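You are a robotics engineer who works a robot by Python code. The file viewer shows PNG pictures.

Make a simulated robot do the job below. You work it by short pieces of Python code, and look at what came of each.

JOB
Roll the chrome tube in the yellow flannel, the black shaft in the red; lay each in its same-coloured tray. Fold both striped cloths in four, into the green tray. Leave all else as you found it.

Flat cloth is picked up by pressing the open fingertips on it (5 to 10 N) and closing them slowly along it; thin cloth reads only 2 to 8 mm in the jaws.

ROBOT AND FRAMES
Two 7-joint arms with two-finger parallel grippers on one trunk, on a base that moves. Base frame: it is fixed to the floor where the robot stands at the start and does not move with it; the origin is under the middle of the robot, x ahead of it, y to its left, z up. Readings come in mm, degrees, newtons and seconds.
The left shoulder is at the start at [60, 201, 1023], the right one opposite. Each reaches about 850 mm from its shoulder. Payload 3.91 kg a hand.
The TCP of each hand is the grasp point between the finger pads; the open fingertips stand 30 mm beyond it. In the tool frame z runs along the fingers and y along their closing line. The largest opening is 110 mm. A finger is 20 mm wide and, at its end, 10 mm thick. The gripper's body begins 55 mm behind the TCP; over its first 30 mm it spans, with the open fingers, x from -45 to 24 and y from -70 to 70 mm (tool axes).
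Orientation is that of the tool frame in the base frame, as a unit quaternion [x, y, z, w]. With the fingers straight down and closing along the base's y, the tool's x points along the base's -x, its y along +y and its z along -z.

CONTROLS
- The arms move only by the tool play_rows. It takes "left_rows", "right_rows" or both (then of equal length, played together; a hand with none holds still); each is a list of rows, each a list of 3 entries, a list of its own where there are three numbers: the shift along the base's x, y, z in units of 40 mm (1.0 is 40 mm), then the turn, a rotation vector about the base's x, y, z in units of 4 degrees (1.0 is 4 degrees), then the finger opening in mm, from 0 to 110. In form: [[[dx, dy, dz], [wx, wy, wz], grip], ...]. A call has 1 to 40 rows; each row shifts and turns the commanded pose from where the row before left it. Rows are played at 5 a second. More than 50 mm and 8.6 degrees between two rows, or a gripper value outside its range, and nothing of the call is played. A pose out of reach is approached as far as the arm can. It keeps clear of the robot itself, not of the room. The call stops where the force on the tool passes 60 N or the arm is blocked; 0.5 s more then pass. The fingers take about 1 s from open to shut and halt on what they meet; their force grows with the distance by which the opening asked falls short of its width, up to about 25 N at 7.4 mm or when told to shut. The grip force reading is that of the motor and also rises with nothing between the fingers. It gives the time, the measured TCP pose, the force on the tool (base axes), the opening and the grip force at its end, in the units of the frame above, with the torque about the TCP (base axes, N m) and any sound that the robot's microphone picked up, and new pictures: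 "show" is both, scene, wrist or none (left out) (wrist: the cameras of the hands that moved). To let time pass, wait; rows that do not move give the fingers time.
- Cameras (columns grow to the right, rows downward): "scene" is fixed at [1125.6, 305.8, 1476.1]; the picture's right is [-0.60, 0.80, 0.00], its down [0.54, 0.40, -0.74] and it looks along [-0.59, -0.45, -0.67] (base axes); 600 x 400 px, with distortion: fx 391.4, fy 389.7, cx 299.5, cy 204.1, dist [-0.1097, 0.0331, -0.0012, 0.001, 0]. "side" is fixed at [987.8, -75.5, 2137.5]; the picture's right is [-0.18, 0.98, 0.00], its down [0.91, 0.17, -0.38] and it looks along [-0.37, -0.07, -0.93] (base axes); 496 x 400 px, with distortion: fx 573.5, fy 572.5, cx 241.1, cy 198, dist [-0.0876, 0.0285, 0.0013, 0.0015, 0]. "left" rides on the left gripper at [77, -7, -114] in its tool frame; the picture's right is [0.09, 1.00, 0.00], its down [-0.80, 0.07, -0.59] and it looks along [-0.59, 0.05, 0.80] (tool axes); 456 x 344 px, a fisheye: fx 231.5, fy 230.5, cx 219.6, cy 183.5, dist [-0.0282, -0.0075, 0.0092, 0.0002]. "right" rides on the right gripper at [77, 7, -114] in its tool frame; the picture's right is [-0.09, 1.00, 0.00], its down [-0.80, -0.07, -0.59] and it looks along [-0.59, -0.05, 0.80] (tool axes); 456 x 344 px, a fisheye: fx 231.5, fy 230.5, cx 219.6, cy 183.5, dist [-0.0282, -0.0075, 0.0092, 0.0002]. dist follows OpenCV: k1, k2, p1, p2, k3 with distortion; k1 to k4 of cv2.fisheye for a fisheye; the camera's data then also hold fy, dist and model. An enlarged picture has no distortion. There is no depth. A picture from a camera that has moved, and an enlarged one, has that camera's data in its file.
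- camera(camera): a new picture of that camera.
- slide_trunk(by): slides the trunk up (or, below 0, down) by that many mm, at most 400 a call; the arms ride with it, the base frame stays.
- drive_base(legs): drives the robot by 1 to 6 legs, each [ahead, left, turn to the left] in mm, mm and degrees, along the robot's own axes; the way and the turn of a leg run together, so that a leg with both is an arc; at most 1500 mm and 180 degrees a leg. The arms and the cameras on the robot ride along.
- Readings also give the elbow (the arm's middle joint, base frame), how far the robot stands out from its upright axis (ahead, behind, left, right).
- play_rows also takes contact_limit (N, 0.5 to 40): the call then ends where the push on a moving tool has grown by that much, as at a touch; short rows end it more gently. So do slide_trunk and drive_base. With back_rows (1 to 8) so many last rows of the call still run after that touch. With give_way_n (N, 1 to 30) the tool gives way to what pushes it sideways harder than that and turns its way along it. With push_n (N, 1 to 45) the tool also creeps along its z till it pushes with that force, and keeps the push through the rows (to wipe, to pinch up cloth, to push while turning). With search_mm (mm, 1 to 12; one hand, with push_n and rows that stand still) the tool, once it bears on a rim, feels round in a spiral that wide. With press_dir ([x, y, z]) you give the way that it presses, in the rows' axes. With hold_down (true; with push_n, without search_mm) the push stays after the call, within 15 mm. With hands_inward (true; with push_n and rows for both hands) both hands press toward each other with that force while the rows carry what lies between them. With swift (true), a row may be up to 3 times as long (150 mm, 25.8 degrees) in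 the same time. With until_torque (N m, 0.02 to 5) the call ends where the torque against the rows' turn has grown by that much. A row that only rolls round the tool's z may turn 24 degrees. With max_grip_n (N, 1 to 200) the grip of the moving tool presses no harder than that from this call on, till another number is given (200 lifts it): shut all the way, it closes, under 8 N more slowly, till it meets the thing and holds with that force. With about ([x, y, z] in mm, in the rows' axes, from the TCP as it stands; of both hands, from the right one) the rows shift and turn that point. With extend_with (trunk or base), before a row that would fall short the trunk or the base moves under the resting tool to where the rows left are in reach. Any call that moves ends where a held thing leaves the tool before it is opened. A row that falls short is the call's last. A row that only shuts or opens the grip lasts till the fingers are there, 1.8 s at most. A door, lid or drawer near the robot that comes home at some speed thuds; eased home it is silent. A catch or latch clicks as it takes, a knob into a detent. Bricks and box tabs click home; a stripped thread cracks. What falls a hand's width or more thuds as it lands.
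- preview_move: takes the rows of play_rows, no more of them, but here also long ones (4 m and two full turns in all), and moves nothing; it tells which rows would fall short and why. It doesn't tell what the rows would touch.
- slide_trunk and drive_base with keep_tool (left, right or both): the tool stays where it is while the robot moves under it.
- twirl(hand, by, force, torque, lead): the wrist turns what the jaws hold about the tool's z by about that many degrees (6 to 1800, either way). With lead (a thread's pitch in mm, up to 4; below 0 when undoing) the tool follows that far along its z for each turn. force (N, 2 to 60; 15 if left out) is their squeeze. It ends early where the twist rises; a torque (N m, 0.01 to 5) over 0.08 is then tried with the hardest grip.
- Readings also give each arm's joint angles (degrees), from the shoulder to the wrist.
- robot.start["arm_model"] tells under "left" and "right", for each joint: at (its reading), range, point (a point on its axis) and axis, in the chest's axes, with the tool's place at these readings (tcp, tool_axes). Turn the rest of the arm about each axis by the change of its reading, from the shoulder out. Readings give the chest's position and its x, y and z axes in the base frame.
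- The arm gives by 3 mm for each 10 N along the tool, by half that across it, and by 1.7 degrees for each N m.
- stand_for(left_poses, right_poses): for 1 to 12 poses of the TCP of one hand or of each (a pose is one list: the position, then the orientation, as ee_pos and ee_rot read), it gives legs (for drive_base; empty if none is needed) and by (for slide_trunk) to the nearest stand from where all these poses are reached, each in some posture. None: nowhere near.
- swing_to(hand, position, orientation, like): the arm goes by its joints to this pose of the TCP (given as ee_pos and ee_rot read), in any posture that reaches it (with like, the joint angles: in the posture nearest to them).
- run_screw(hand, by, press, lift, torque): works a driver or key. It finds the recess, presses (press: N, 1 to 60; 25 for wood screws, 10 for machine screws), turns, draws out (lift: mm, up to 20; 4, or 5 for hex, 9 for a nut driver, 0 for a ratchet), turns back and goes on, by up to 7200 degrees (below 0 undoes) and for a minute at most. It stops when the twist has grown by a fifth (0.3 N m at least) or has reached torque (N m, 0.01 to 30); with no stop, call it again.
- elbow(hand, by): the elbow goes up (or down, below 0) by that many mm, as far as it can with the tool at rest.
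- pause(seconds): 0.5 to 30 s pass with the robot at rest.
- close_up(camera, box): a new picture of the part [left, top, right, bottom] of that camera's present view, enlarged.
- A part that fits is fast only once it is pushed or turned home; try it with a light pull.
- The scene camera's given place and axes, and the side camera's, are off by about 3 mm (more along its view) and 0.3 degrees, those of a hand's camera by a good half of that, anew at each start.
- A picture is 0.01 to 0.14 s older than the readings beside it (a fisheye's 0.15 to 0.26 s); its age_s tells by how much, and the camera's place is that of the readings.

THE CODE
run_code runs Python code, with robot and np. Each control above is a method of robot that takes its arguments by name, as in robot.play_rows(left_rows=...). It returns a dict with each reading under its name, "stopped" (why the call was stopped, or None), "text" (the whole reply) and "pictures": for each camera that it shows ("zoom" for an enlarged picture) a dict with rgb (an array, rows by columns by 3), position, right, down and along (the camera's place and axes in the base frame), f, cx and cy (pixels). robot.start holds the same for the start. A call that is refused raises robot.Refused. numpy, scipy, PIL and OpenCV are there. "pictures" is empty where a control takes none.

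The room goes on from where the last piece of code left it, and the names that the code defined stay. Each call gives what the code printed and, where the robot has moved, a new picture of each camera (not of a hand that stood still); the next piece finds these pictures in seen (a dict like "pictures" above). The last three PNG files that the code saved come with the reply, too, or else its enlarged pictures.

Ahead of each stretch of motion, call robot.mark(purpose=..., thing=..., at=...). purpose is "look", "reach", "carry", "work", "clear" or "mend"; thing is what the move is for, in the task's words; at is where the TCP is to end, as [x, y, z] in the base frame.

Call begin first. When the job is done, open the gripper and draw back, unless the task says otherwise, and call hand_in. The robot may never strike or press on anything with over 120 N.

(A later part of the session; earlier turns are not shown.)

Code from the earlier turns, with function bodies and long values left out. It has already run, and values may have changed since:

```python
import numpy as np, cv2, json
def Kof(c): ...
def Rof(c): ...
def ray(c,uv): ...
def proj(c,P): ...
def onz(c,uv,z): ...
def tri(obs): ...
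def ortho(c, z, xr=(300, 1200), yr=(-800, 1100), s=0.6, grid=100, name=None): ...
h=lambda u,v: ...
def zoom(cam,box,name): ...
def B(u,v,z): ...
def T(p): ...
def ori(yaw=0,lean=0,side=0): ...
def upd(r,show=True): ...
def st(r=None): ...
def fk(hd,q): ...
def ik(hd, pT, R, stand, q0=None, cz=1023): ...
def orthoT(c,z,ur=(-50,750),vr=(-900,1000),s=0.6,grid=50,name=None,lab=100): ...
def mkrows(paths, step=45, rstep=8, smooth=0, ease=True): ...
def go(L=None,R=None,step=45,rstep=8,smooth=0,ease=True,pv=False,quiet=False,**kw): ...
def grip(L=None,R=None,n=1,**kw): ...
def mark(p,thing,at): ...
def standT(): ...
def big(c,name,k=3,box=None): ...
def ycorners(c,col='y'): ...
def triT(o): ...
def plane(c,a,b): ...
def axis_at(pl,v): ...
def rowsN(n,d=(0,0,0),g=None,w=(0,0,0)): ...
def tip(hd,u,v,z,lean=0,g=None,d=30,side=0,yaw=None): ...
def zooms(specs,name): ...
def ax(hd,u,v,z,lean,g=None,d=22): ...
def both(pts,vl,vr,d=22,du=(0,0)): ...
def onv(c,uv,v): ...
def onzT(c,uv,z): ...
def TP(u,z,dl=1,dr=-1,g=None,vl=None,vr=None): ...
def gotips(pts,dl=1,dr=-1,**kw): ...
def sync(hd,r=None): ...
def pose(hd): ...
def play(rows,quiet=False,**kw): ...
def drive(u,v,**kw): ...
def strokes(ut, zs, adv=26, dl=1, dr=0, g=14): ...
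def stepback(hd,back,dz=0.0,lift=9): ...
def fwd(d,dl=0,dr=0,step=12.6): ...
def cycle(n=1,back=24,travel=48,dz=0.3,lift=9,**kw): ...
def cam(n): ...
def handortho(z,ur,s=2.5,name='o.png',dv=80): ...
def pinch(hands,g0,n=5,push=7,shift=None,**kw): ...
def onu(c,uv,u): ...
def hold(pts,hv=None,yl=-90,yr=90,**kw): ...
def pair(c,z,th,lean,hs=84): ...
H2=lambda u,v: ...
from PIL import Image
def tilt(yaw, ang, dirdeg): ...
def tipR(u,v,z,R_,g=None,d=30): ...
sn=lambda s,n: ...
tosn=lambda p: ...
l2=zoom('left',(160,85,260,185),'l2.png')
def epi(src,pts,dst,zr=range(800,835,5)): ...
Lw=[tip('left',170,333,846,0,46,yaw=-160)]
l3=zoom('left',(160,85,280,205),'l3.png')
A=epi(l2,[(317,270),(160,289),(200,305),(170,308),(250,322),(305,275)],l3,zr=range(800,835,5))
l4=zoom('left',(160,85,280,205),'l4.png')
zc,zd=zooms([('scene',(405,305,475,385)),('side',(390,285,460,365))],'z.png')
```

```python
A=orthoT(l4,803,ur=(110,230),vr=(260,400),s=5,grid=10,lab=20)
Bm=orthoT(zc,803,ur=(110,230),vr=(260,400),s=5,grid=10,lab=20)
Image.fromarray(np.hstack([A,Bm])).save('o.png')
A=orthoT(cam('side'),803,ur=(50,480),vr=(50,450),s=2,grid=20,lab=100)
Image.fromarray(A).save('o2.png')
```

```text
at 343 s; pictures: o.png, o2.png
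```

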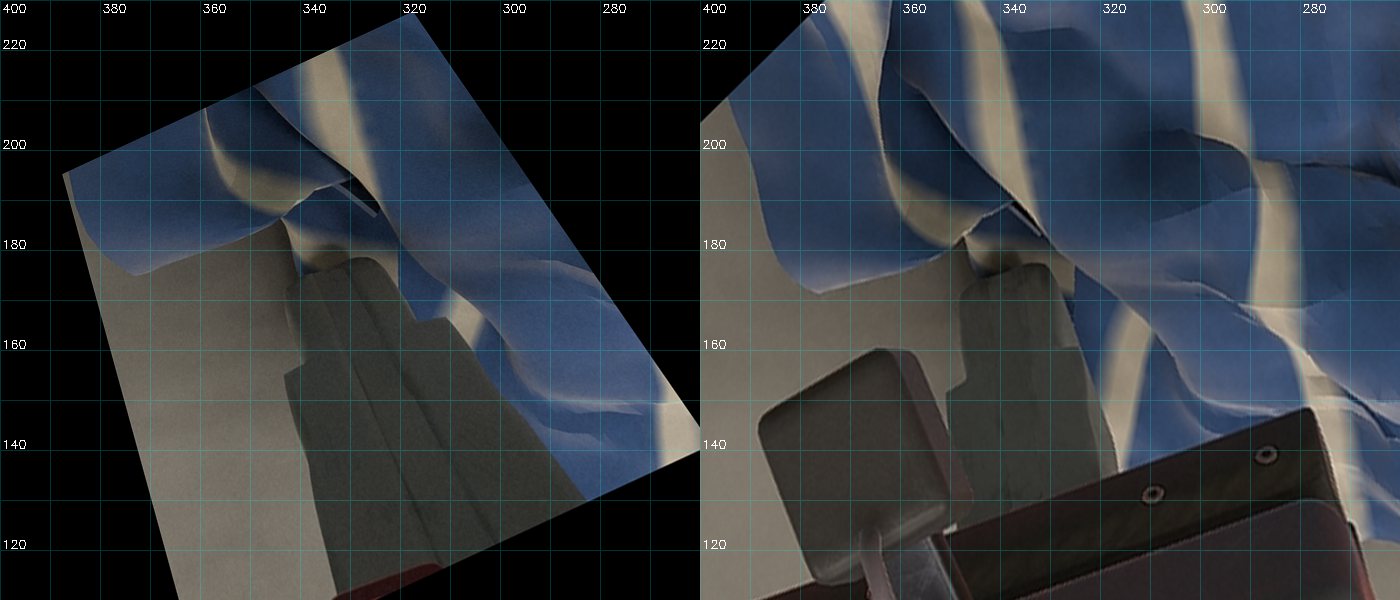

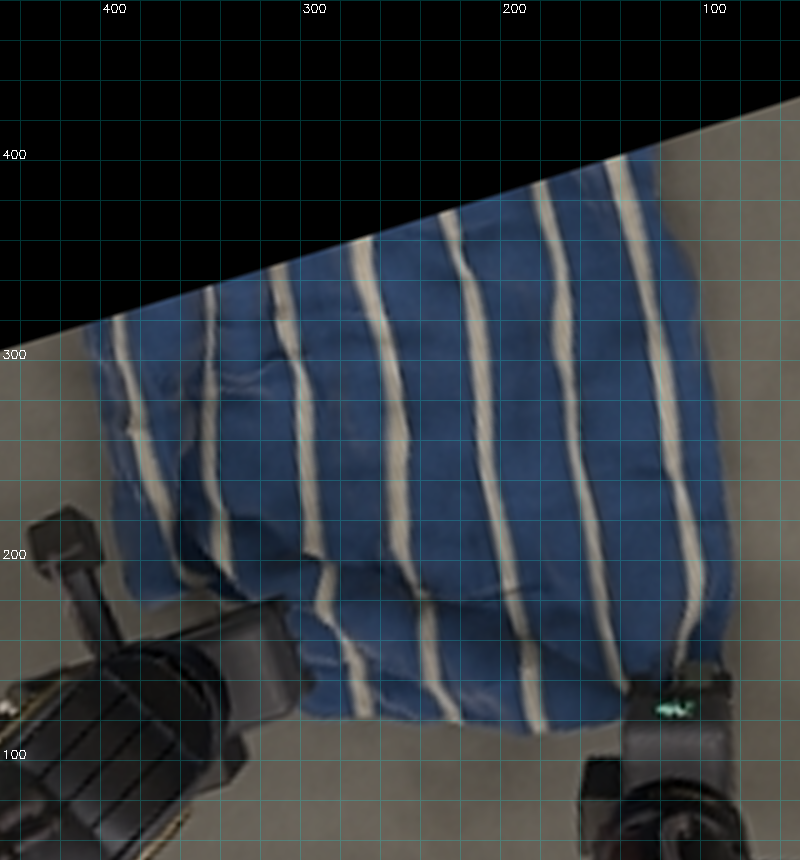

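```python
Lw=[tip('left',163,328,826,3,0,yaw=-155),tip('left',147,304,824,6,0,yaw=-150),tip('left',147,304,806,6,0,yaw=-150)]
go(L=Lw+[tip('left',88,320,803,6,0,yaw=-150)],pv=True)
mark('mend','blue striped cloth: draw the pleat out',(91,320,832))
go(L=Lw,step=22,quiet=True)
play({'left':rowsN(2,g=0)+rowsN(6,(-59/6,16/6,0),0)},push_n=4)
l5=zoom('left',(130,40,310,220),'l5.png')
zc,zd=zooms([('scene',(405,285,495,385)),('side',(390,270,470,365))],'z.png')
```

```text
5 rows: every row is in reach
t 346.1 stopped None
  left T [ 90.7 319.9 832.5] z [-0.1  0.  -1. ] y [ 0.5  -0.87 -0.05] F [ 1.2 -1.1  2. ] w 0.0 gf 19.9 q [-31, 36, -7, 130, -24, 30, -103]
  right T [136.  101.  846.2] z [ 0.26  0.01 -0.96] y [-0.96 -0.   -0.26] F [-0.2  0.8 -0.2] w 2.0 gf 25.1 q [-41, 31, -27, 138, -64, 11, -11]
at 346 s; pictures: scene, left, side, l5.png, z.png
```

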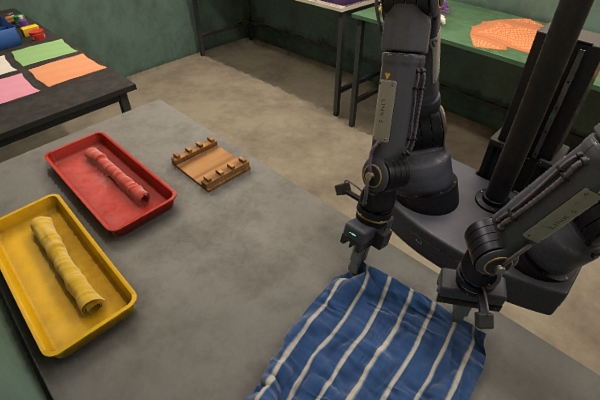

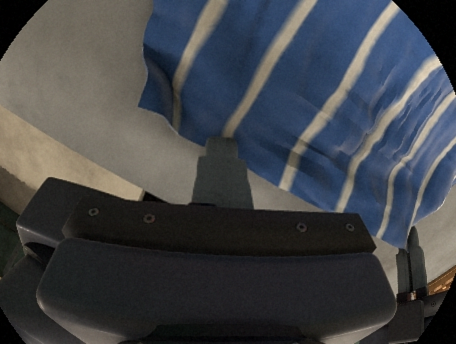

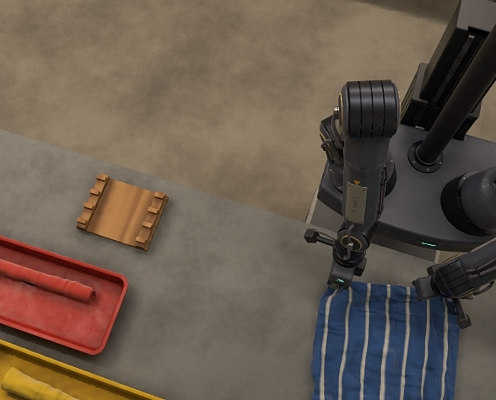

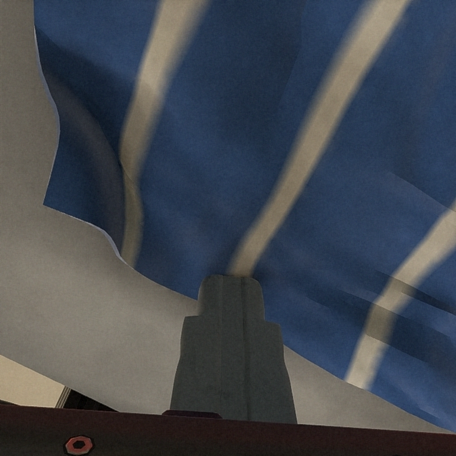

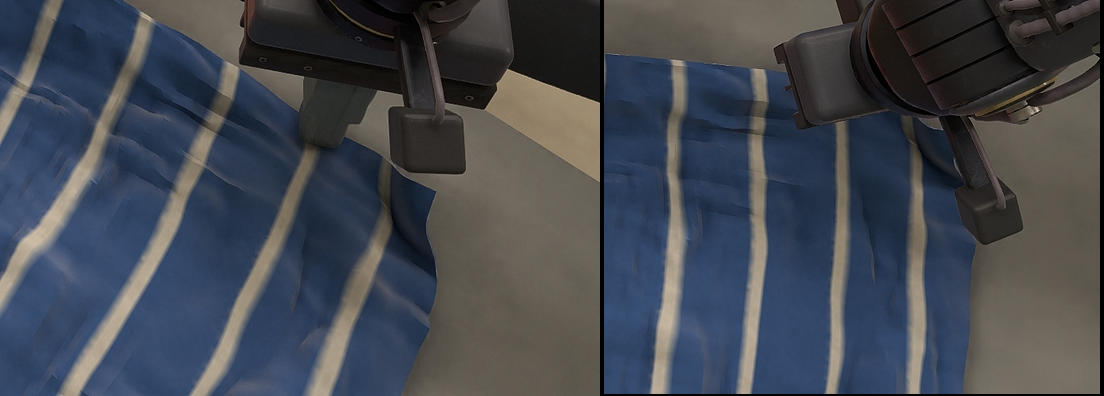

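```python
cl=cam('left')
print('C2',triT([(l5,(43,205)),(zc,(436,191))]))
print('edge bend',triT([(l5,(118,253)),(zc,(388,160))]))
for z in (803,810,817): print(z,onzT(l5,(43,205),z),onzT(l5,(130,268),z),onzT(l5,(357,385),z),onzT(l5,(57,120),z),onzT(l5,(35,10),z))
A=orthoT(cam('side'),803,ur=(40,420),vr=(50,450),s=2,grid=20,lab=100)
Bm=orthoT(cl,803,ur=(40,420),vr=(50,450),s=2,grid=20,lab=100)
Image.fromarray(np.hstack([A,Bm])).save('o2.png')
ze,zf,zg=zooms([('scene',(325,235,405,315)),('side',(305,255,385,335)),('right',(130,90,280,220))],'z.png')
```

```text
C2 (array([ 89.2, 383.8, 812.4]), array([1., 1.]))
edge bend (array([ 91.5, 359.4, 815.8]), array([0.1, 0.1]))
803 [ 84.5 384.5 803. ] [ 81.3 353.1 803. ] [ 89.2 257.1 803. ] [109.5 389.7 803. ] [129.  402.8 803. ]
810 [ 88.7 383.4 810. ] [ 85.6 353.6 810. ] [ 93.2 262.5 810. ] [112.4 388.3 810. ] [130.9 400.8 810. ]
817 [ 92.8 382.4 817. ] [ 90.  354.2 817. ] [ 97.1 268.  817. ] [115.2 387.  817. ] [132.8 398.8 817. ]
at 346 s; pictures: o2.png, z.png
```

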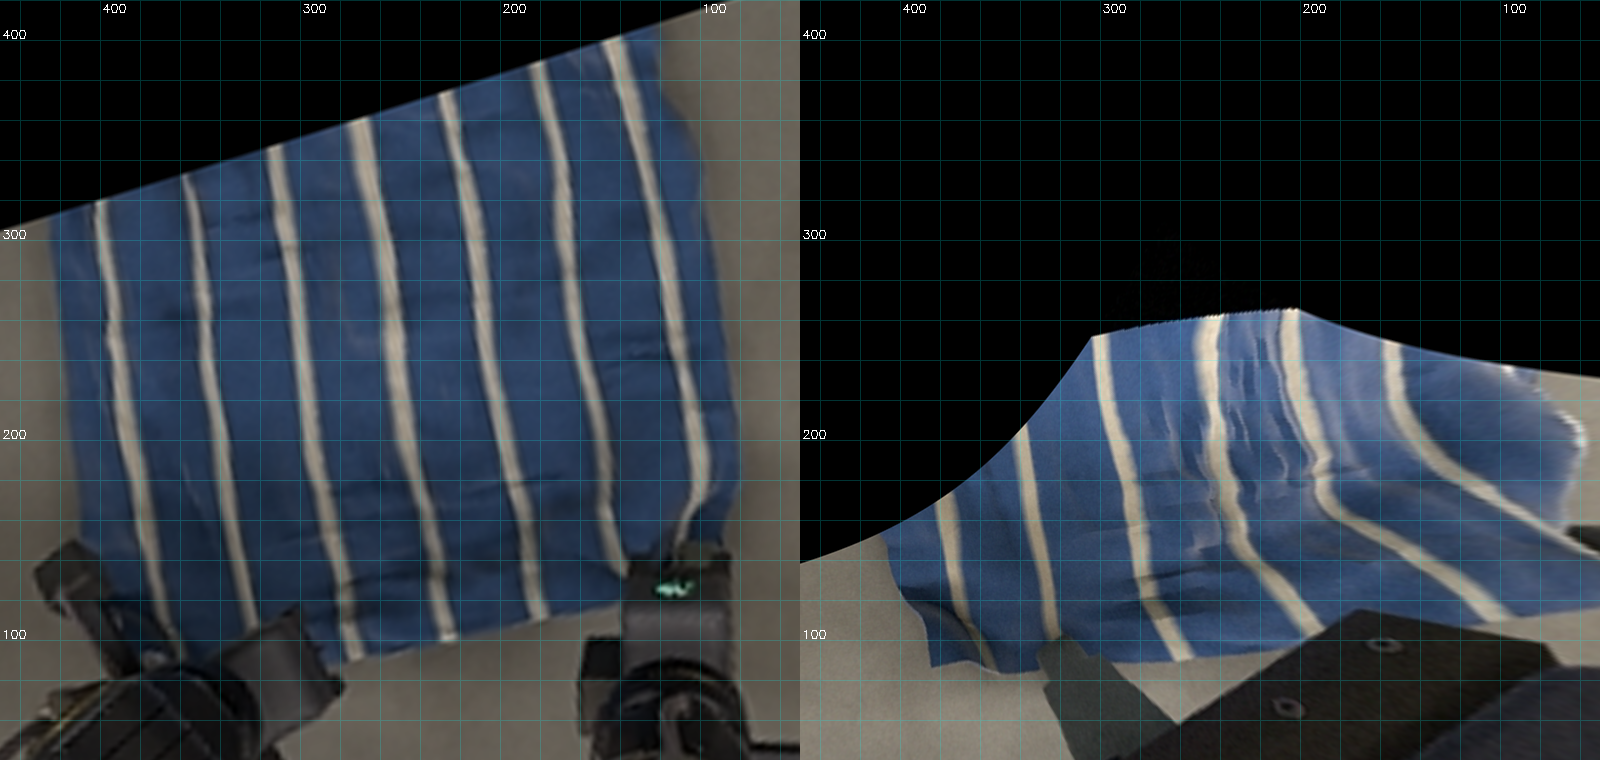

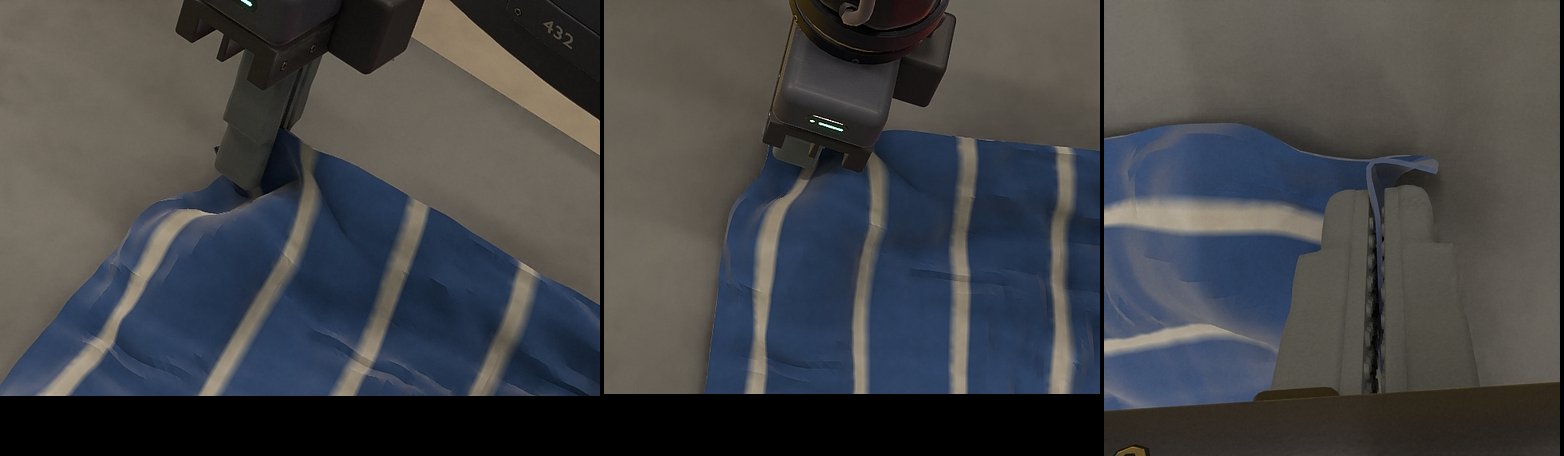

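```python
mark('reach','near corners of the blue striped cloth',(111,376,868))
Lw=[tip('left',88,322,822,5,10,yaw=-146),tip('left',100,355,842,2,34,yaw=-110),tip('left',111,376,838,0,40,yaw=-81)]
Rw=[tip('right',145,100,818,-14,30),tip('right',146,94,846,-6,40,yaw=95),tip('right',148,90,838,0,40,yaw=99)]
go(L=Lw,R=Rw,smooth=1,pv=True)
go(L=Lw,R=Rw,smooth=1,step=30)
VL,VR=376,90
handortho(804,(50,200),s=4,dv=70)
ze,zf=zooms([('left',(150,70,300,220)),('right',(150,70,300,220))],'z.png')
```

```text
10 rows: every row is in reach
t 349.0 stopped None
  left T [111.2 376.6 868.2] z [ 0. -0. -1.] y [0.99 0.16 0.  ] F [ 0.3  0.2 -0.2] w 41.1 gf 0.1 q [-42, 26, -29, 133, -14, 30, -54]
  right T [147.1  89.8 869. ] z [ 0.  0. -1.] y [-0.99 -0.16 -0.  ] F [-0.3  0.1  0.5] w 38.4 gf 0.0 q [-14, 26, 0, 126, -34, 37, -57]
at 349 s; pictures: scene, right, left, side, o.png, z.png
```

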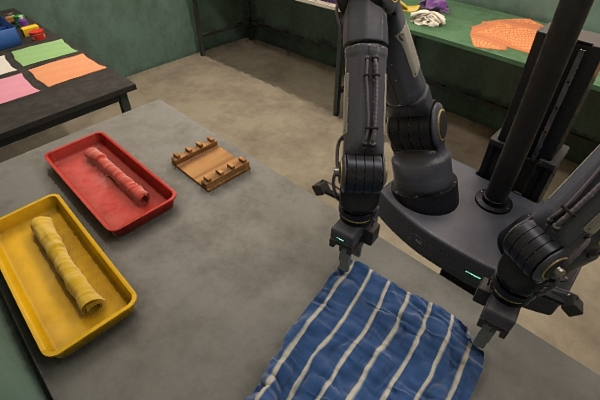

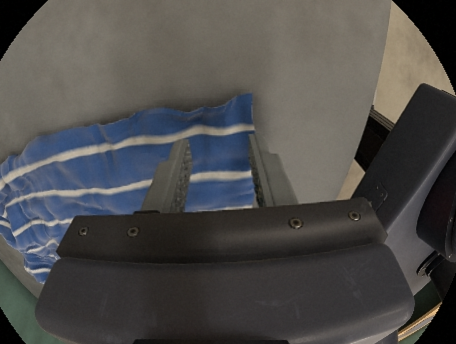

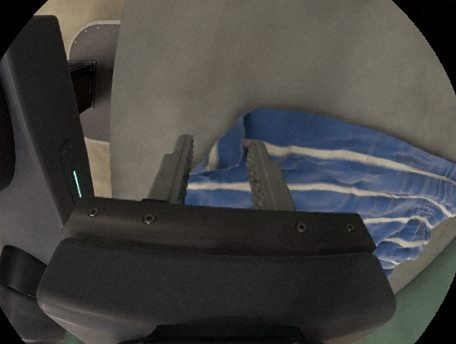

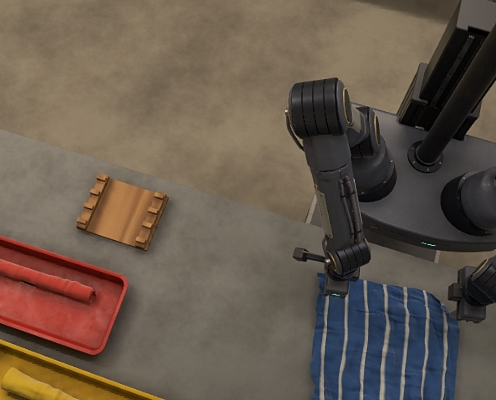

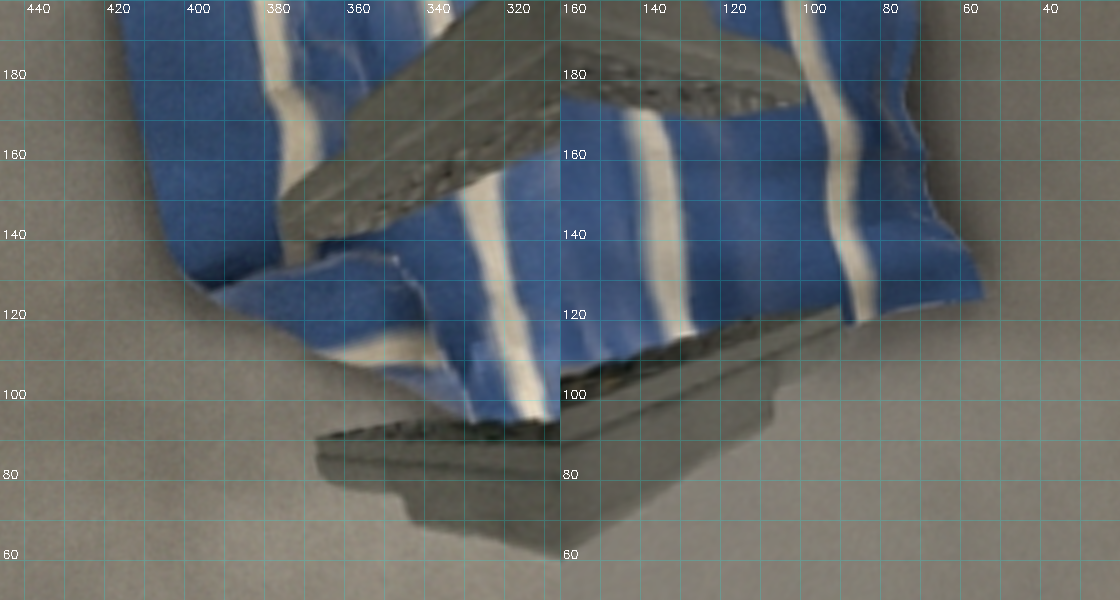

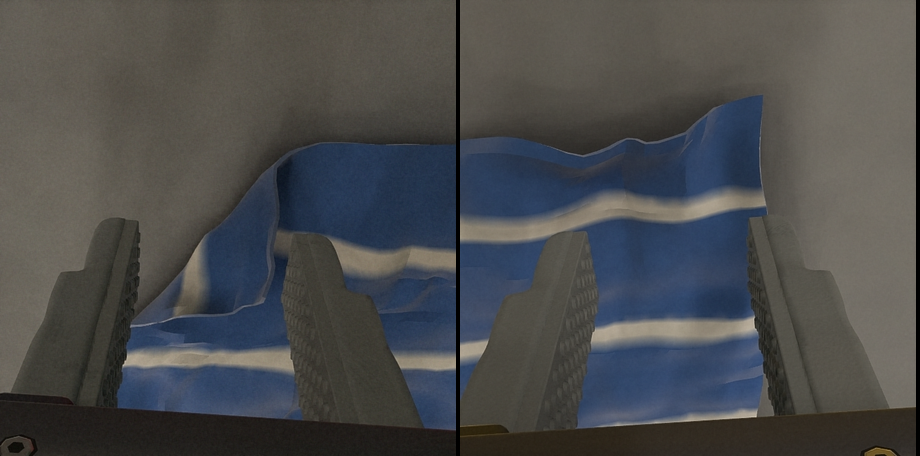

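```python
zc,zd=zooms([('scene',(450,310,500,360)),('side',(425,295,475,345))],'z.png')
A=epi(ze,[(265,302),(195,315),(135,324),(275,175),(272,240),(203,233)],zc,zr=range(800,845,5))
Bm=epi(ze,[(265,302),(195,315),(135,324),(275,175),(272,240),(203,233)],zd,zr=range(800,845,5))
H=max(A.shape[0],Bm.shape[0])
Image.fromarray(np.hstack([np.pad(x,((0,H-x.shape[0]),(0,4),(0,0))) for x in (A,Bm)])).save('e.png')
for z in (805,815,825,835): print(z,onzT(ze,(265,302),z),onzT(ze,(195,315),z),onzT(ze,(272,240),z))
```

```text
805 [138.4 348.4 805. ] [116.5 337.5 805. ] [133.7 371.1 805. ]
815 [135.8 354.2 815. ] [115.2 343.9 815. ] [131.4 375.7 815. ]
825 [133.3 360.1 825. ] [113.8 350.4 825. ] [129.1 380.2 825. ]
835 [130.7 365.9 835. ] [112.5 356.8 835. ] [126.8 384.8 835. ]
at 349 s; pictures: z.png, e.png
```

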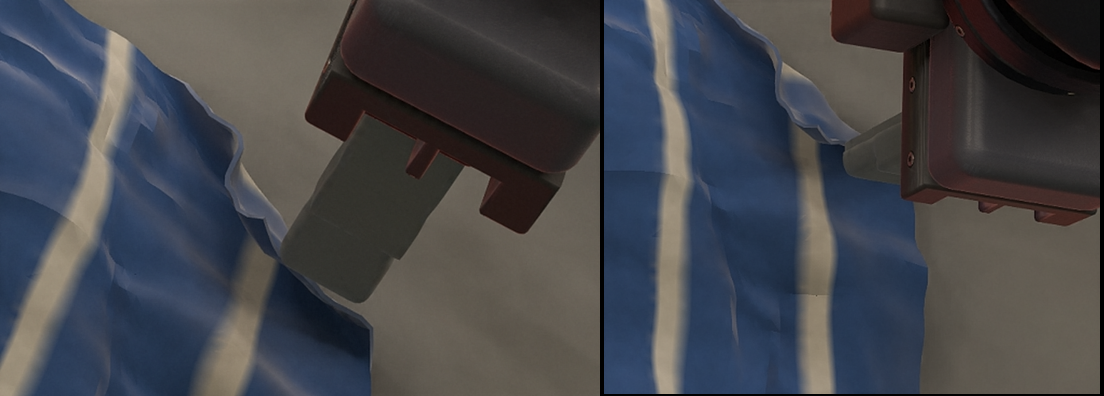

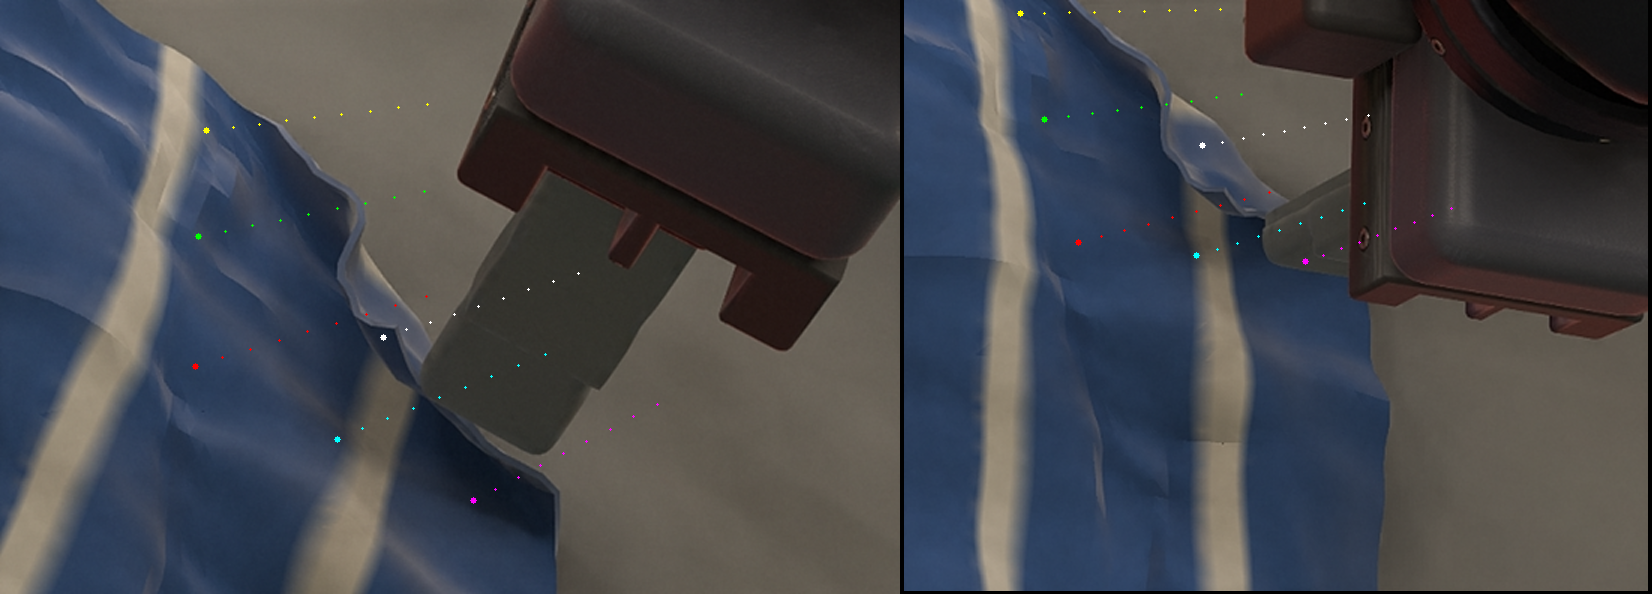

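```python
mark('reach','near corners of the blue striped cloth',(122,365,837))
Lw=[tip('left',123,364,841,0,48,yaw=-117),tip('left',122.5,364,822,0,48,yaw=-117),tip('left',121,365,807,0,44,yaw=-117)]
Rw=[tip('right',148,85,828,0,40,yaw=99),tip('right',148,84,814,0,40,yaw=99),tip('right',148,84,805,0,40,yaw=99)]
go(L=Lw,R=Rw,step=20,quiet=True)
play({'left':rowsN(5,(-0.9,0.45,0),[35,26,17,8,0])+rowsN(1,g=0)},quiet=True)
pinch(['right'],40,n=7,push=6)
ze,zf=zooms([('left',(150,70,300,220)),('right',(150,70,300,220))],'z.png')
```

```text
t 358.1 stopped None
  left T [116.6 367.4 837.6] z [-0.01 -0.01 -1.  ] y [ 0.89 -0.45 -0.  ] F [0.5 0.1 0.2] w 2.0 gf 15.8 q [-31, 32, -18, 132, -23, 25, -81]
  right T [147.7  84.8 831.7] z [ 0. -0. -1.] y [-0.99 -0.16 -0.  ] F [ 0.3 -0.5  5.8] w 2.4 gf 25.0 q [-13, 32, -3, 127, -38, 30, -54]
at 358 s; pictures: scene, right, left, side, z.png
```

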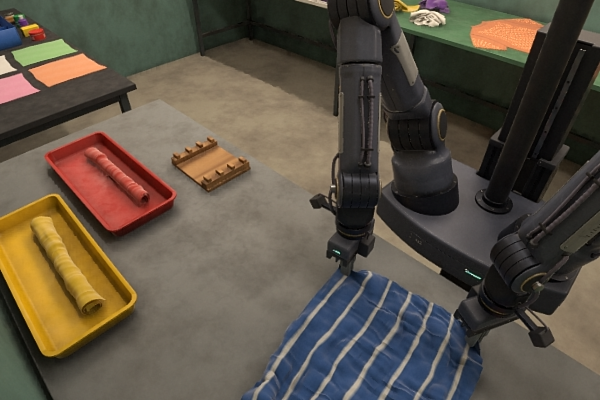

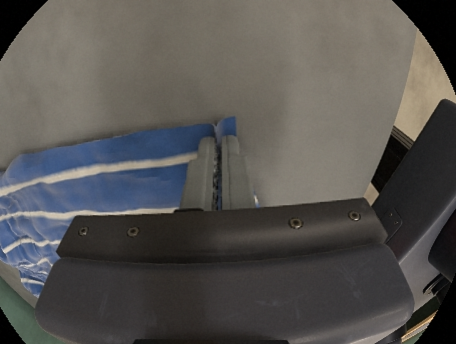

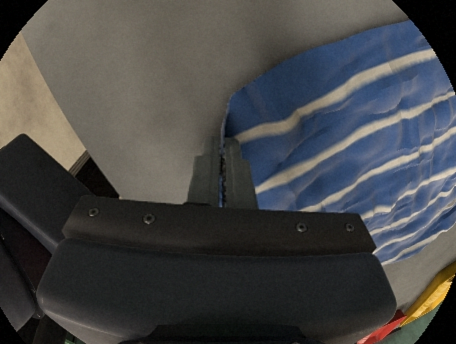

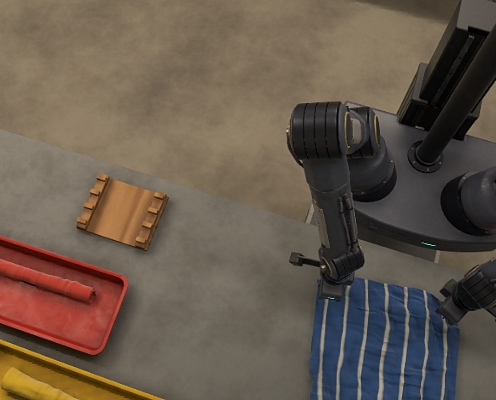

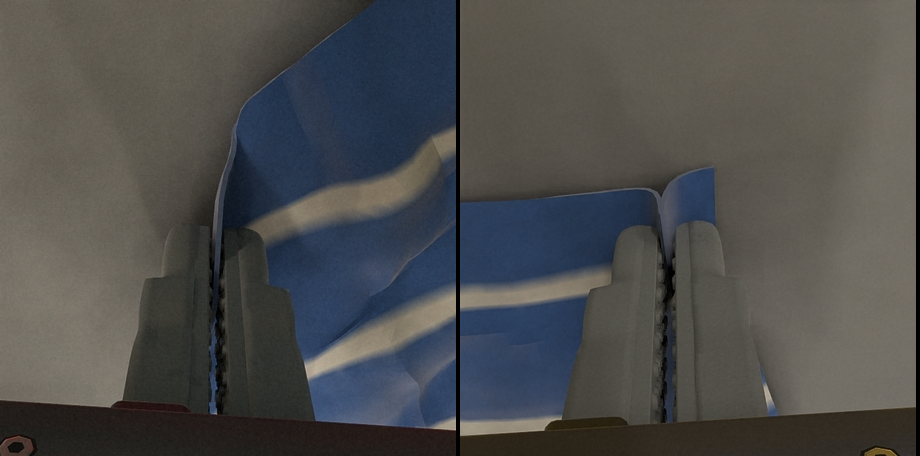

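```python
ze,zf=zooms([('left',(330,10,456,270)),('right',(0,140,110,300))],'z.png')
cl=cam('left');cr=cam('right')
A=orthoT(cl,804,ur=(250,640),vr=(80,500),s=1.6,grid=20,lab=100)
Bm=orthoT(cr,804,ur=(250,640),vr=(80,500),s=1.6,grid=20,lab=100)
Image.fromarray(np.hstack([A,Bm])).save('o.png')
```

```text
at 358 s; pictures: z.png, o.png
```

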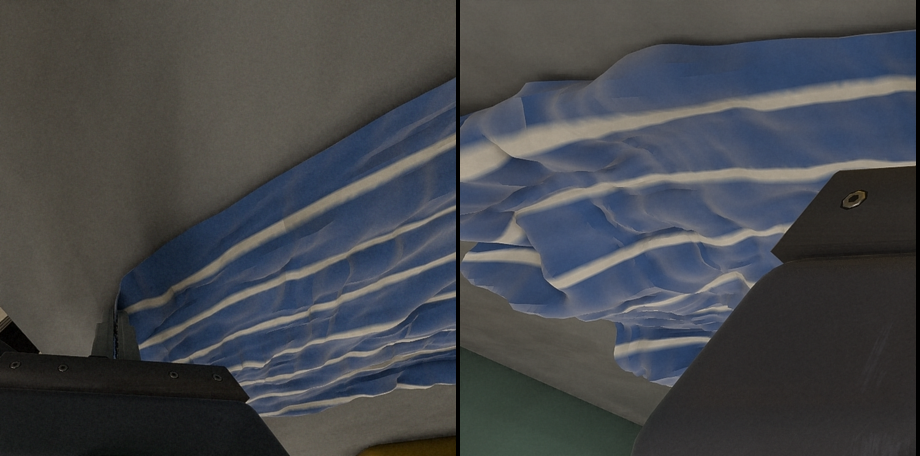

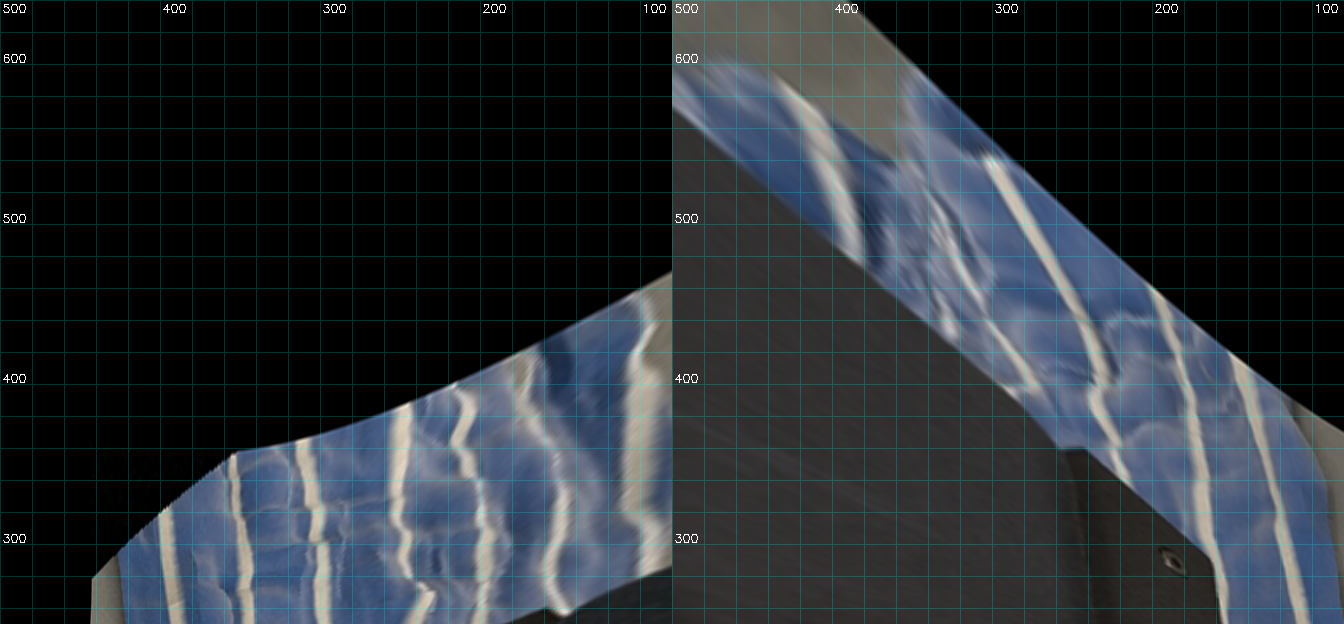

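```python
Lw=[tip('left',135,366,845,-3,0,yaw=-108,side=-4),tip('left',240,360,965,-20,0,yaw=-92,side=-12),tip('left',375,352,1120,-40,0,side=-12),tip('left',430,352,1255,-50,0,side=-12)]
Rw=[tip('right',155,84,842,-3,0,yaw=96),tip('right',240,78,965,-20,0),tip('right',375,70,1120,-40,0),tip('right',430,68,1255,-50,0)]
go(L=Lw,R=Rw,smooth=1,pv=True)
mark('work','blue striped cloth: lift by its corners to hang flat',(408,358,1274))
go(L=Lw,R=Rw,smooth=1,step=42)
s1=zoom('scene',(130,90,520,400),'s1.png')
ze,zf=zooms([('left',(40,40,280,230)),('right',(190,60,410,230))],'z.png')
```

```text
14 rows: every row is in reach
t 361.5 stopped None
  left T [ 408.   358.7 1274.1] z [ 0.75 -0.21 -0.63] y [ 0.64 -0.    0.77] F [ 0.9 -1.2  1. ] w 2.0 gf 16.0 q [-34, 20, -17, 65, -13, 50, -81]
  right T [ 407.4   67.6 1273.8] z [ 0.76  0.01 -0.65] y [-0.65  0.   -0.76] F [ 0.1 -0.4 -0.7] w 2.4 gf 24.6 q [-20, 19, 3, 65, -38, 56, -66]
at 362 s; pictures: scene, right, left, side, s1.png, z.png
```

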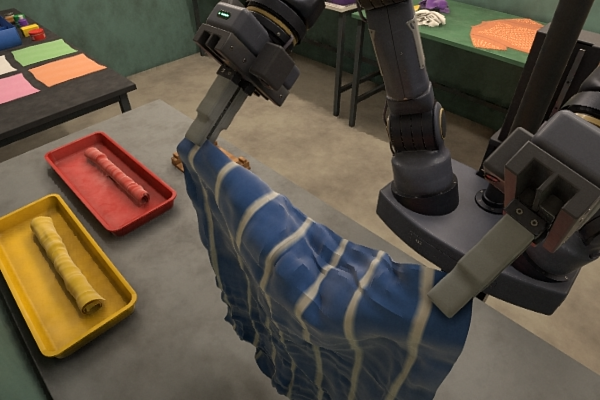

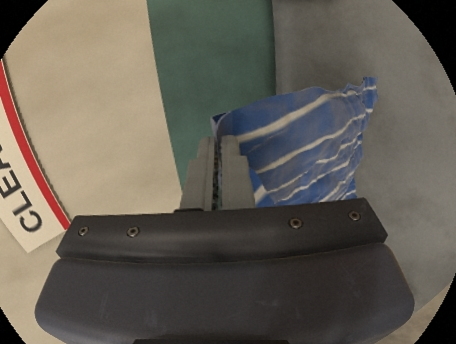

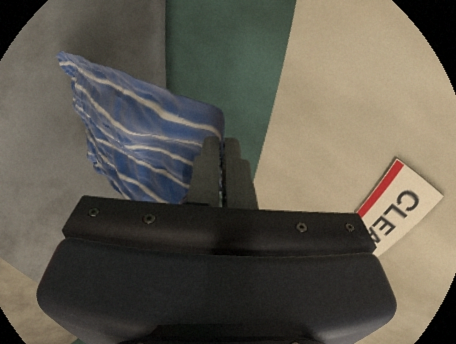

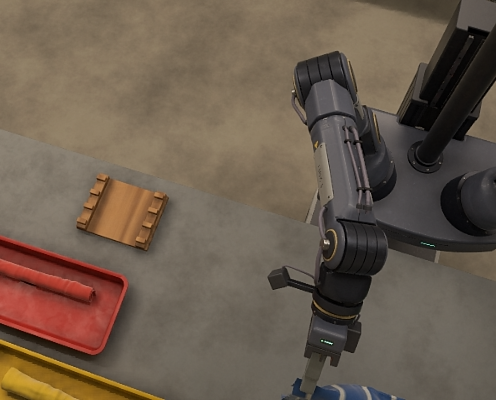

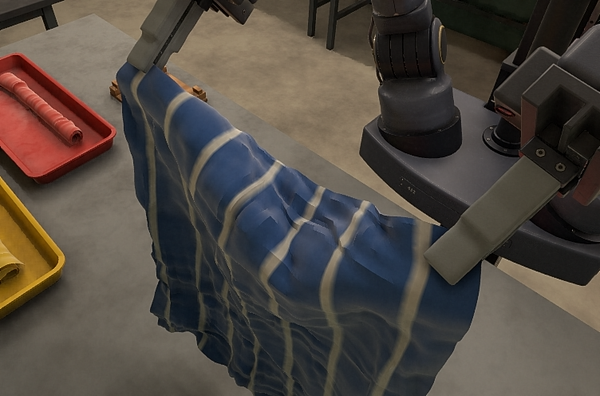

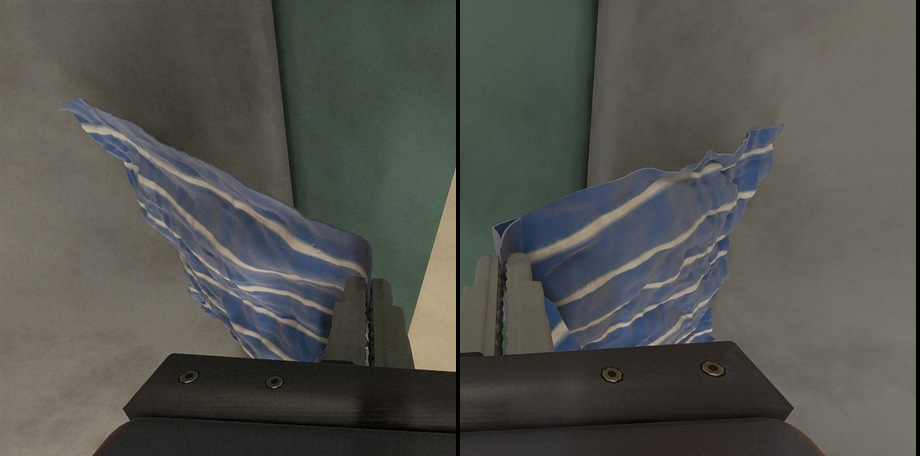

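```python
mark('work','blue striped cloth: draw the held edge straight',(407,40,1274))
go(L=[tip('left',430,364,1255,-50,0,side=-12)],R=[tip('right',430,36,1255,-50,0)],step=8,ease=False,contact_limit=1.8)
s1=zoom('scene',(130,90,520,400),'s1.png')
ze,zf=zooms([('left',(40,30,200,190)),('right',(290,50,410,210))],'z.png')
s2=zoom('scene',(190,280,330,400),'s2.png')
```

```text
t 364.0 stopped stopped in row 4 (right hand): the force on the tool changed by as much as was asked; the commanded pose now lies on the row's line, as far along as the tool got
  left T [ 407.9  367.2 1274.4] z [ 0.75 -0.22 -0.63] y [ 0.64 -0.    0.77] F [ 1.1 -1.8  0.8] w 2.0 gf 15.7 q [-33, 20, -17, 65, -12, 50, -82]
  right T [ 407.3   43.8 1273.2] z [ 0.76  0.01 -0.65] y [-0.65  0.   -0.76] F [-0.1 -0.  -0.5] w 2.4 gf 25.0 q [-17, 18, 4, 66, -36, 55, -69]
at 365 s; pictures: scene, right, left, side, s1.png, z.png, s2.png
```

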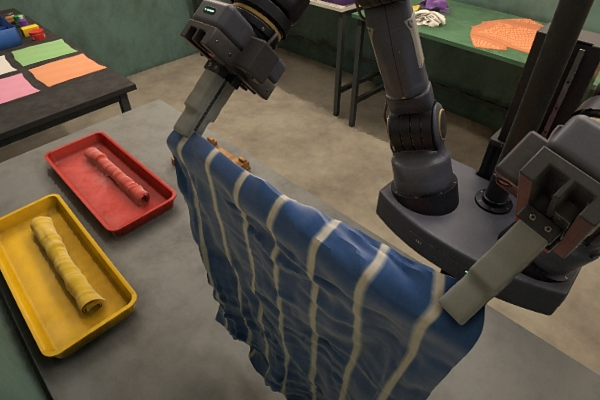

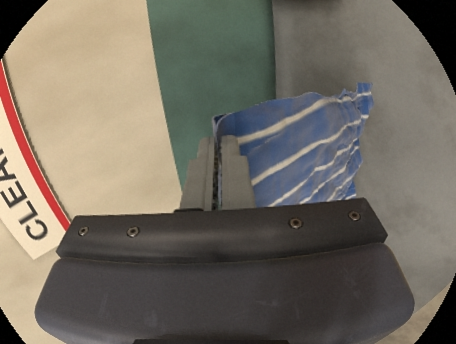

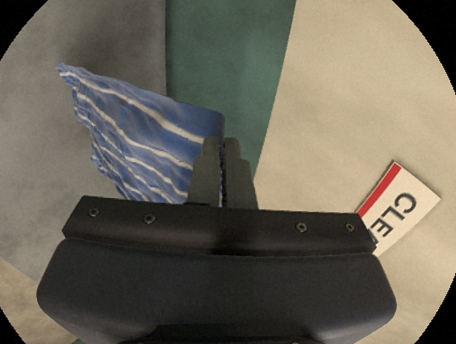

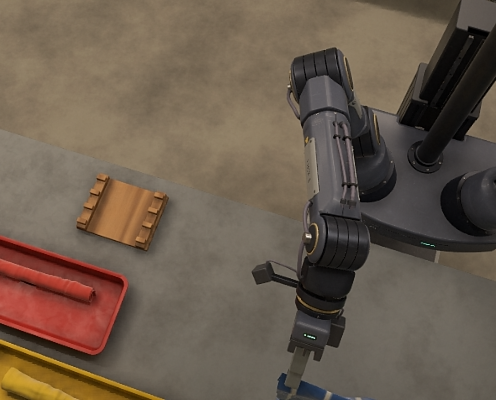

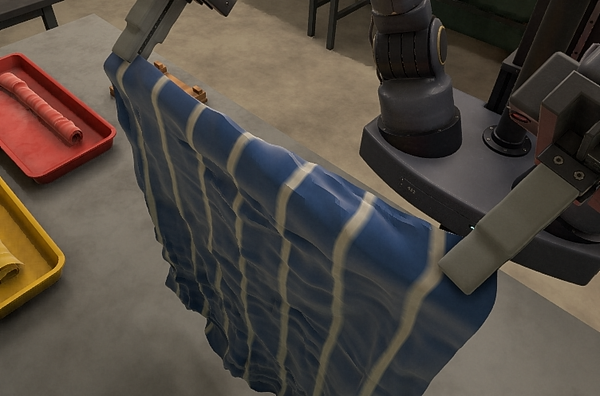

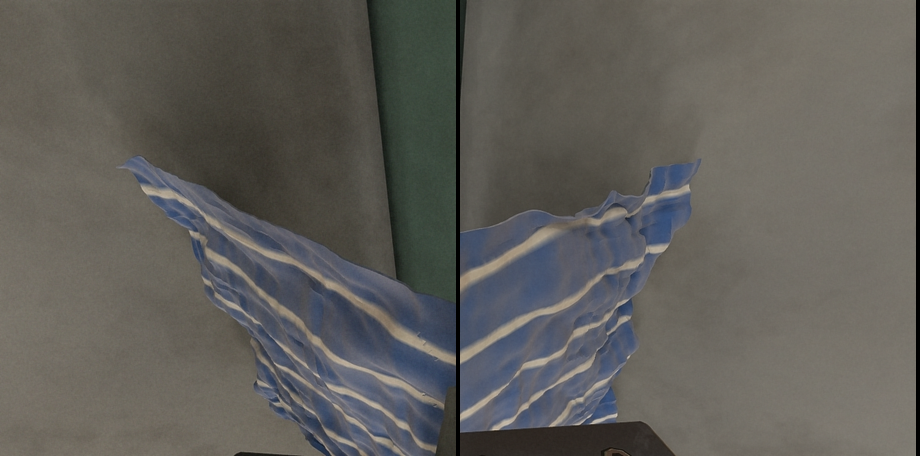

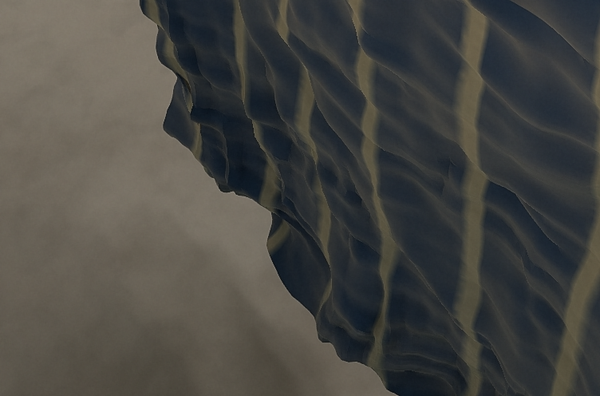

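```python
print('C4',triT([(s2,(163,127)),(zf,(241,159))]))
print('s1 end',triT([(s2,(198,160)),(zf,(229,189))]))
print('s2 end',triT([(s2,(266,207)),(zf,(208,247))]))
for u in (400,410,420,430): print(u,onu(ze,(117,167),u),onu(ze,(140,186),u),onu(ze,(190,232),u))
im=ze['rgb'].copy()
A=epi(s2,[(163,127),(198,160),(266,207),(274,250),(319,313),(372,365)],ze,zr=range(800,950,10))
Image.fromarray(A).save('e.png')
```

```text
C4 (array([431.9,  33.3, 870.4]), array([10.9, 10.9]))
s1 end (array([431.2,  58.6, 864.7]), array([8.2, 8.2]))
s2 end (array([426.6, 107.9, 871.4]), array([5.4, 5.4]))
400 [400.  369.4 927.2] [400.  367.  965.8] [ 400.   358.2 1032.7]
410 [410.  355.2 868.5] [410.  352.5 912.7] [410.  342.5 989.5]
420 [420.  341.1 809.8] [420.  338.  859.7] [420.  326.7 946.2]
430 [430.  326.9 751.2] [430.  323.5 806.7] [430.  310.9 902.9]
at 365 s; pictures: e.png
```

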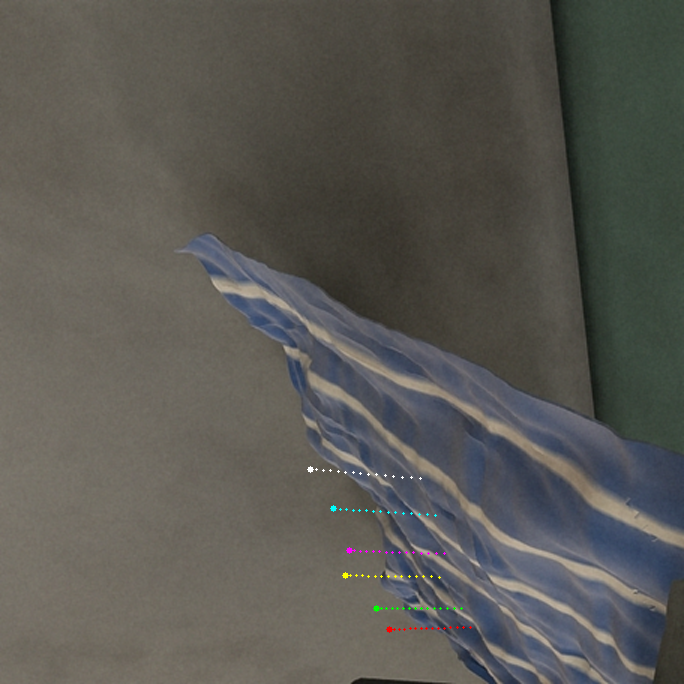

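```python
VL,VR=360,45
P=[(428,1215,-50),(388,1162,-46),(255,1055,-30),(132,970,-15)]
Lw=[tip('left',u,VL,z,l,0,side=-12) for u,z,l in P]; Rw=[tip('right',u,VR,z,l,0) for u,z,l in P]
go(L=Lw,R=Rw,smooth=1,step=35,pv=True)
mark('work','blue striped cloth: lay the lower half for the first fold',(124,366,998))
go(L=Lw,R=Rw,smooth=1,step=35)
cl=cam('left');cr=cam('right')
A=orthoT(cl,803,ur=(150,500),vr=(-20,440),s=1.6,grid=20,lab=100)
Bm=orthoT(cr,803,ur=(150,500),vr=(-20,440),s=1.6,grid=20,lab=100)
Image.fromarray(np.hstack([A,Bm])).save('o.png')
A=orthoT(cam('scene'),803,ur=(150,500),vr=(-20,440),s=1.6,grid=20,lab=100)
Bm=orthoT(cam('side'),803,ur=(150,500),vr=(-20,440),s=1.6,grid=20,lab=100)
Image.fromarray(np.hstack([A,Bm])).save('o2.png')
```

```text
13 rows: every row is in reach
t 368.5 stopped None
  left T [125.1 366.4 997.9] z [ 0.26 -0.21 -0.94] y [0.97 0.01 0.26] F [ 0.7 -1.   0.5] w 2.0 gf 15.5 q [-38, -3, -16, 131, -20, 43, -59]
  right T [ 123.8   45.  1000. ] z [ 0.26  0.   -0.96] y [-0.96  0.   -0.26] F [-0.   0.2 -0.1] w 2.4 gf 24.6 q [-17, -6, 2, 130, -31, 51, -55]
at 369 s; pictures: scene, right, left, side, o.png, o2.png
```

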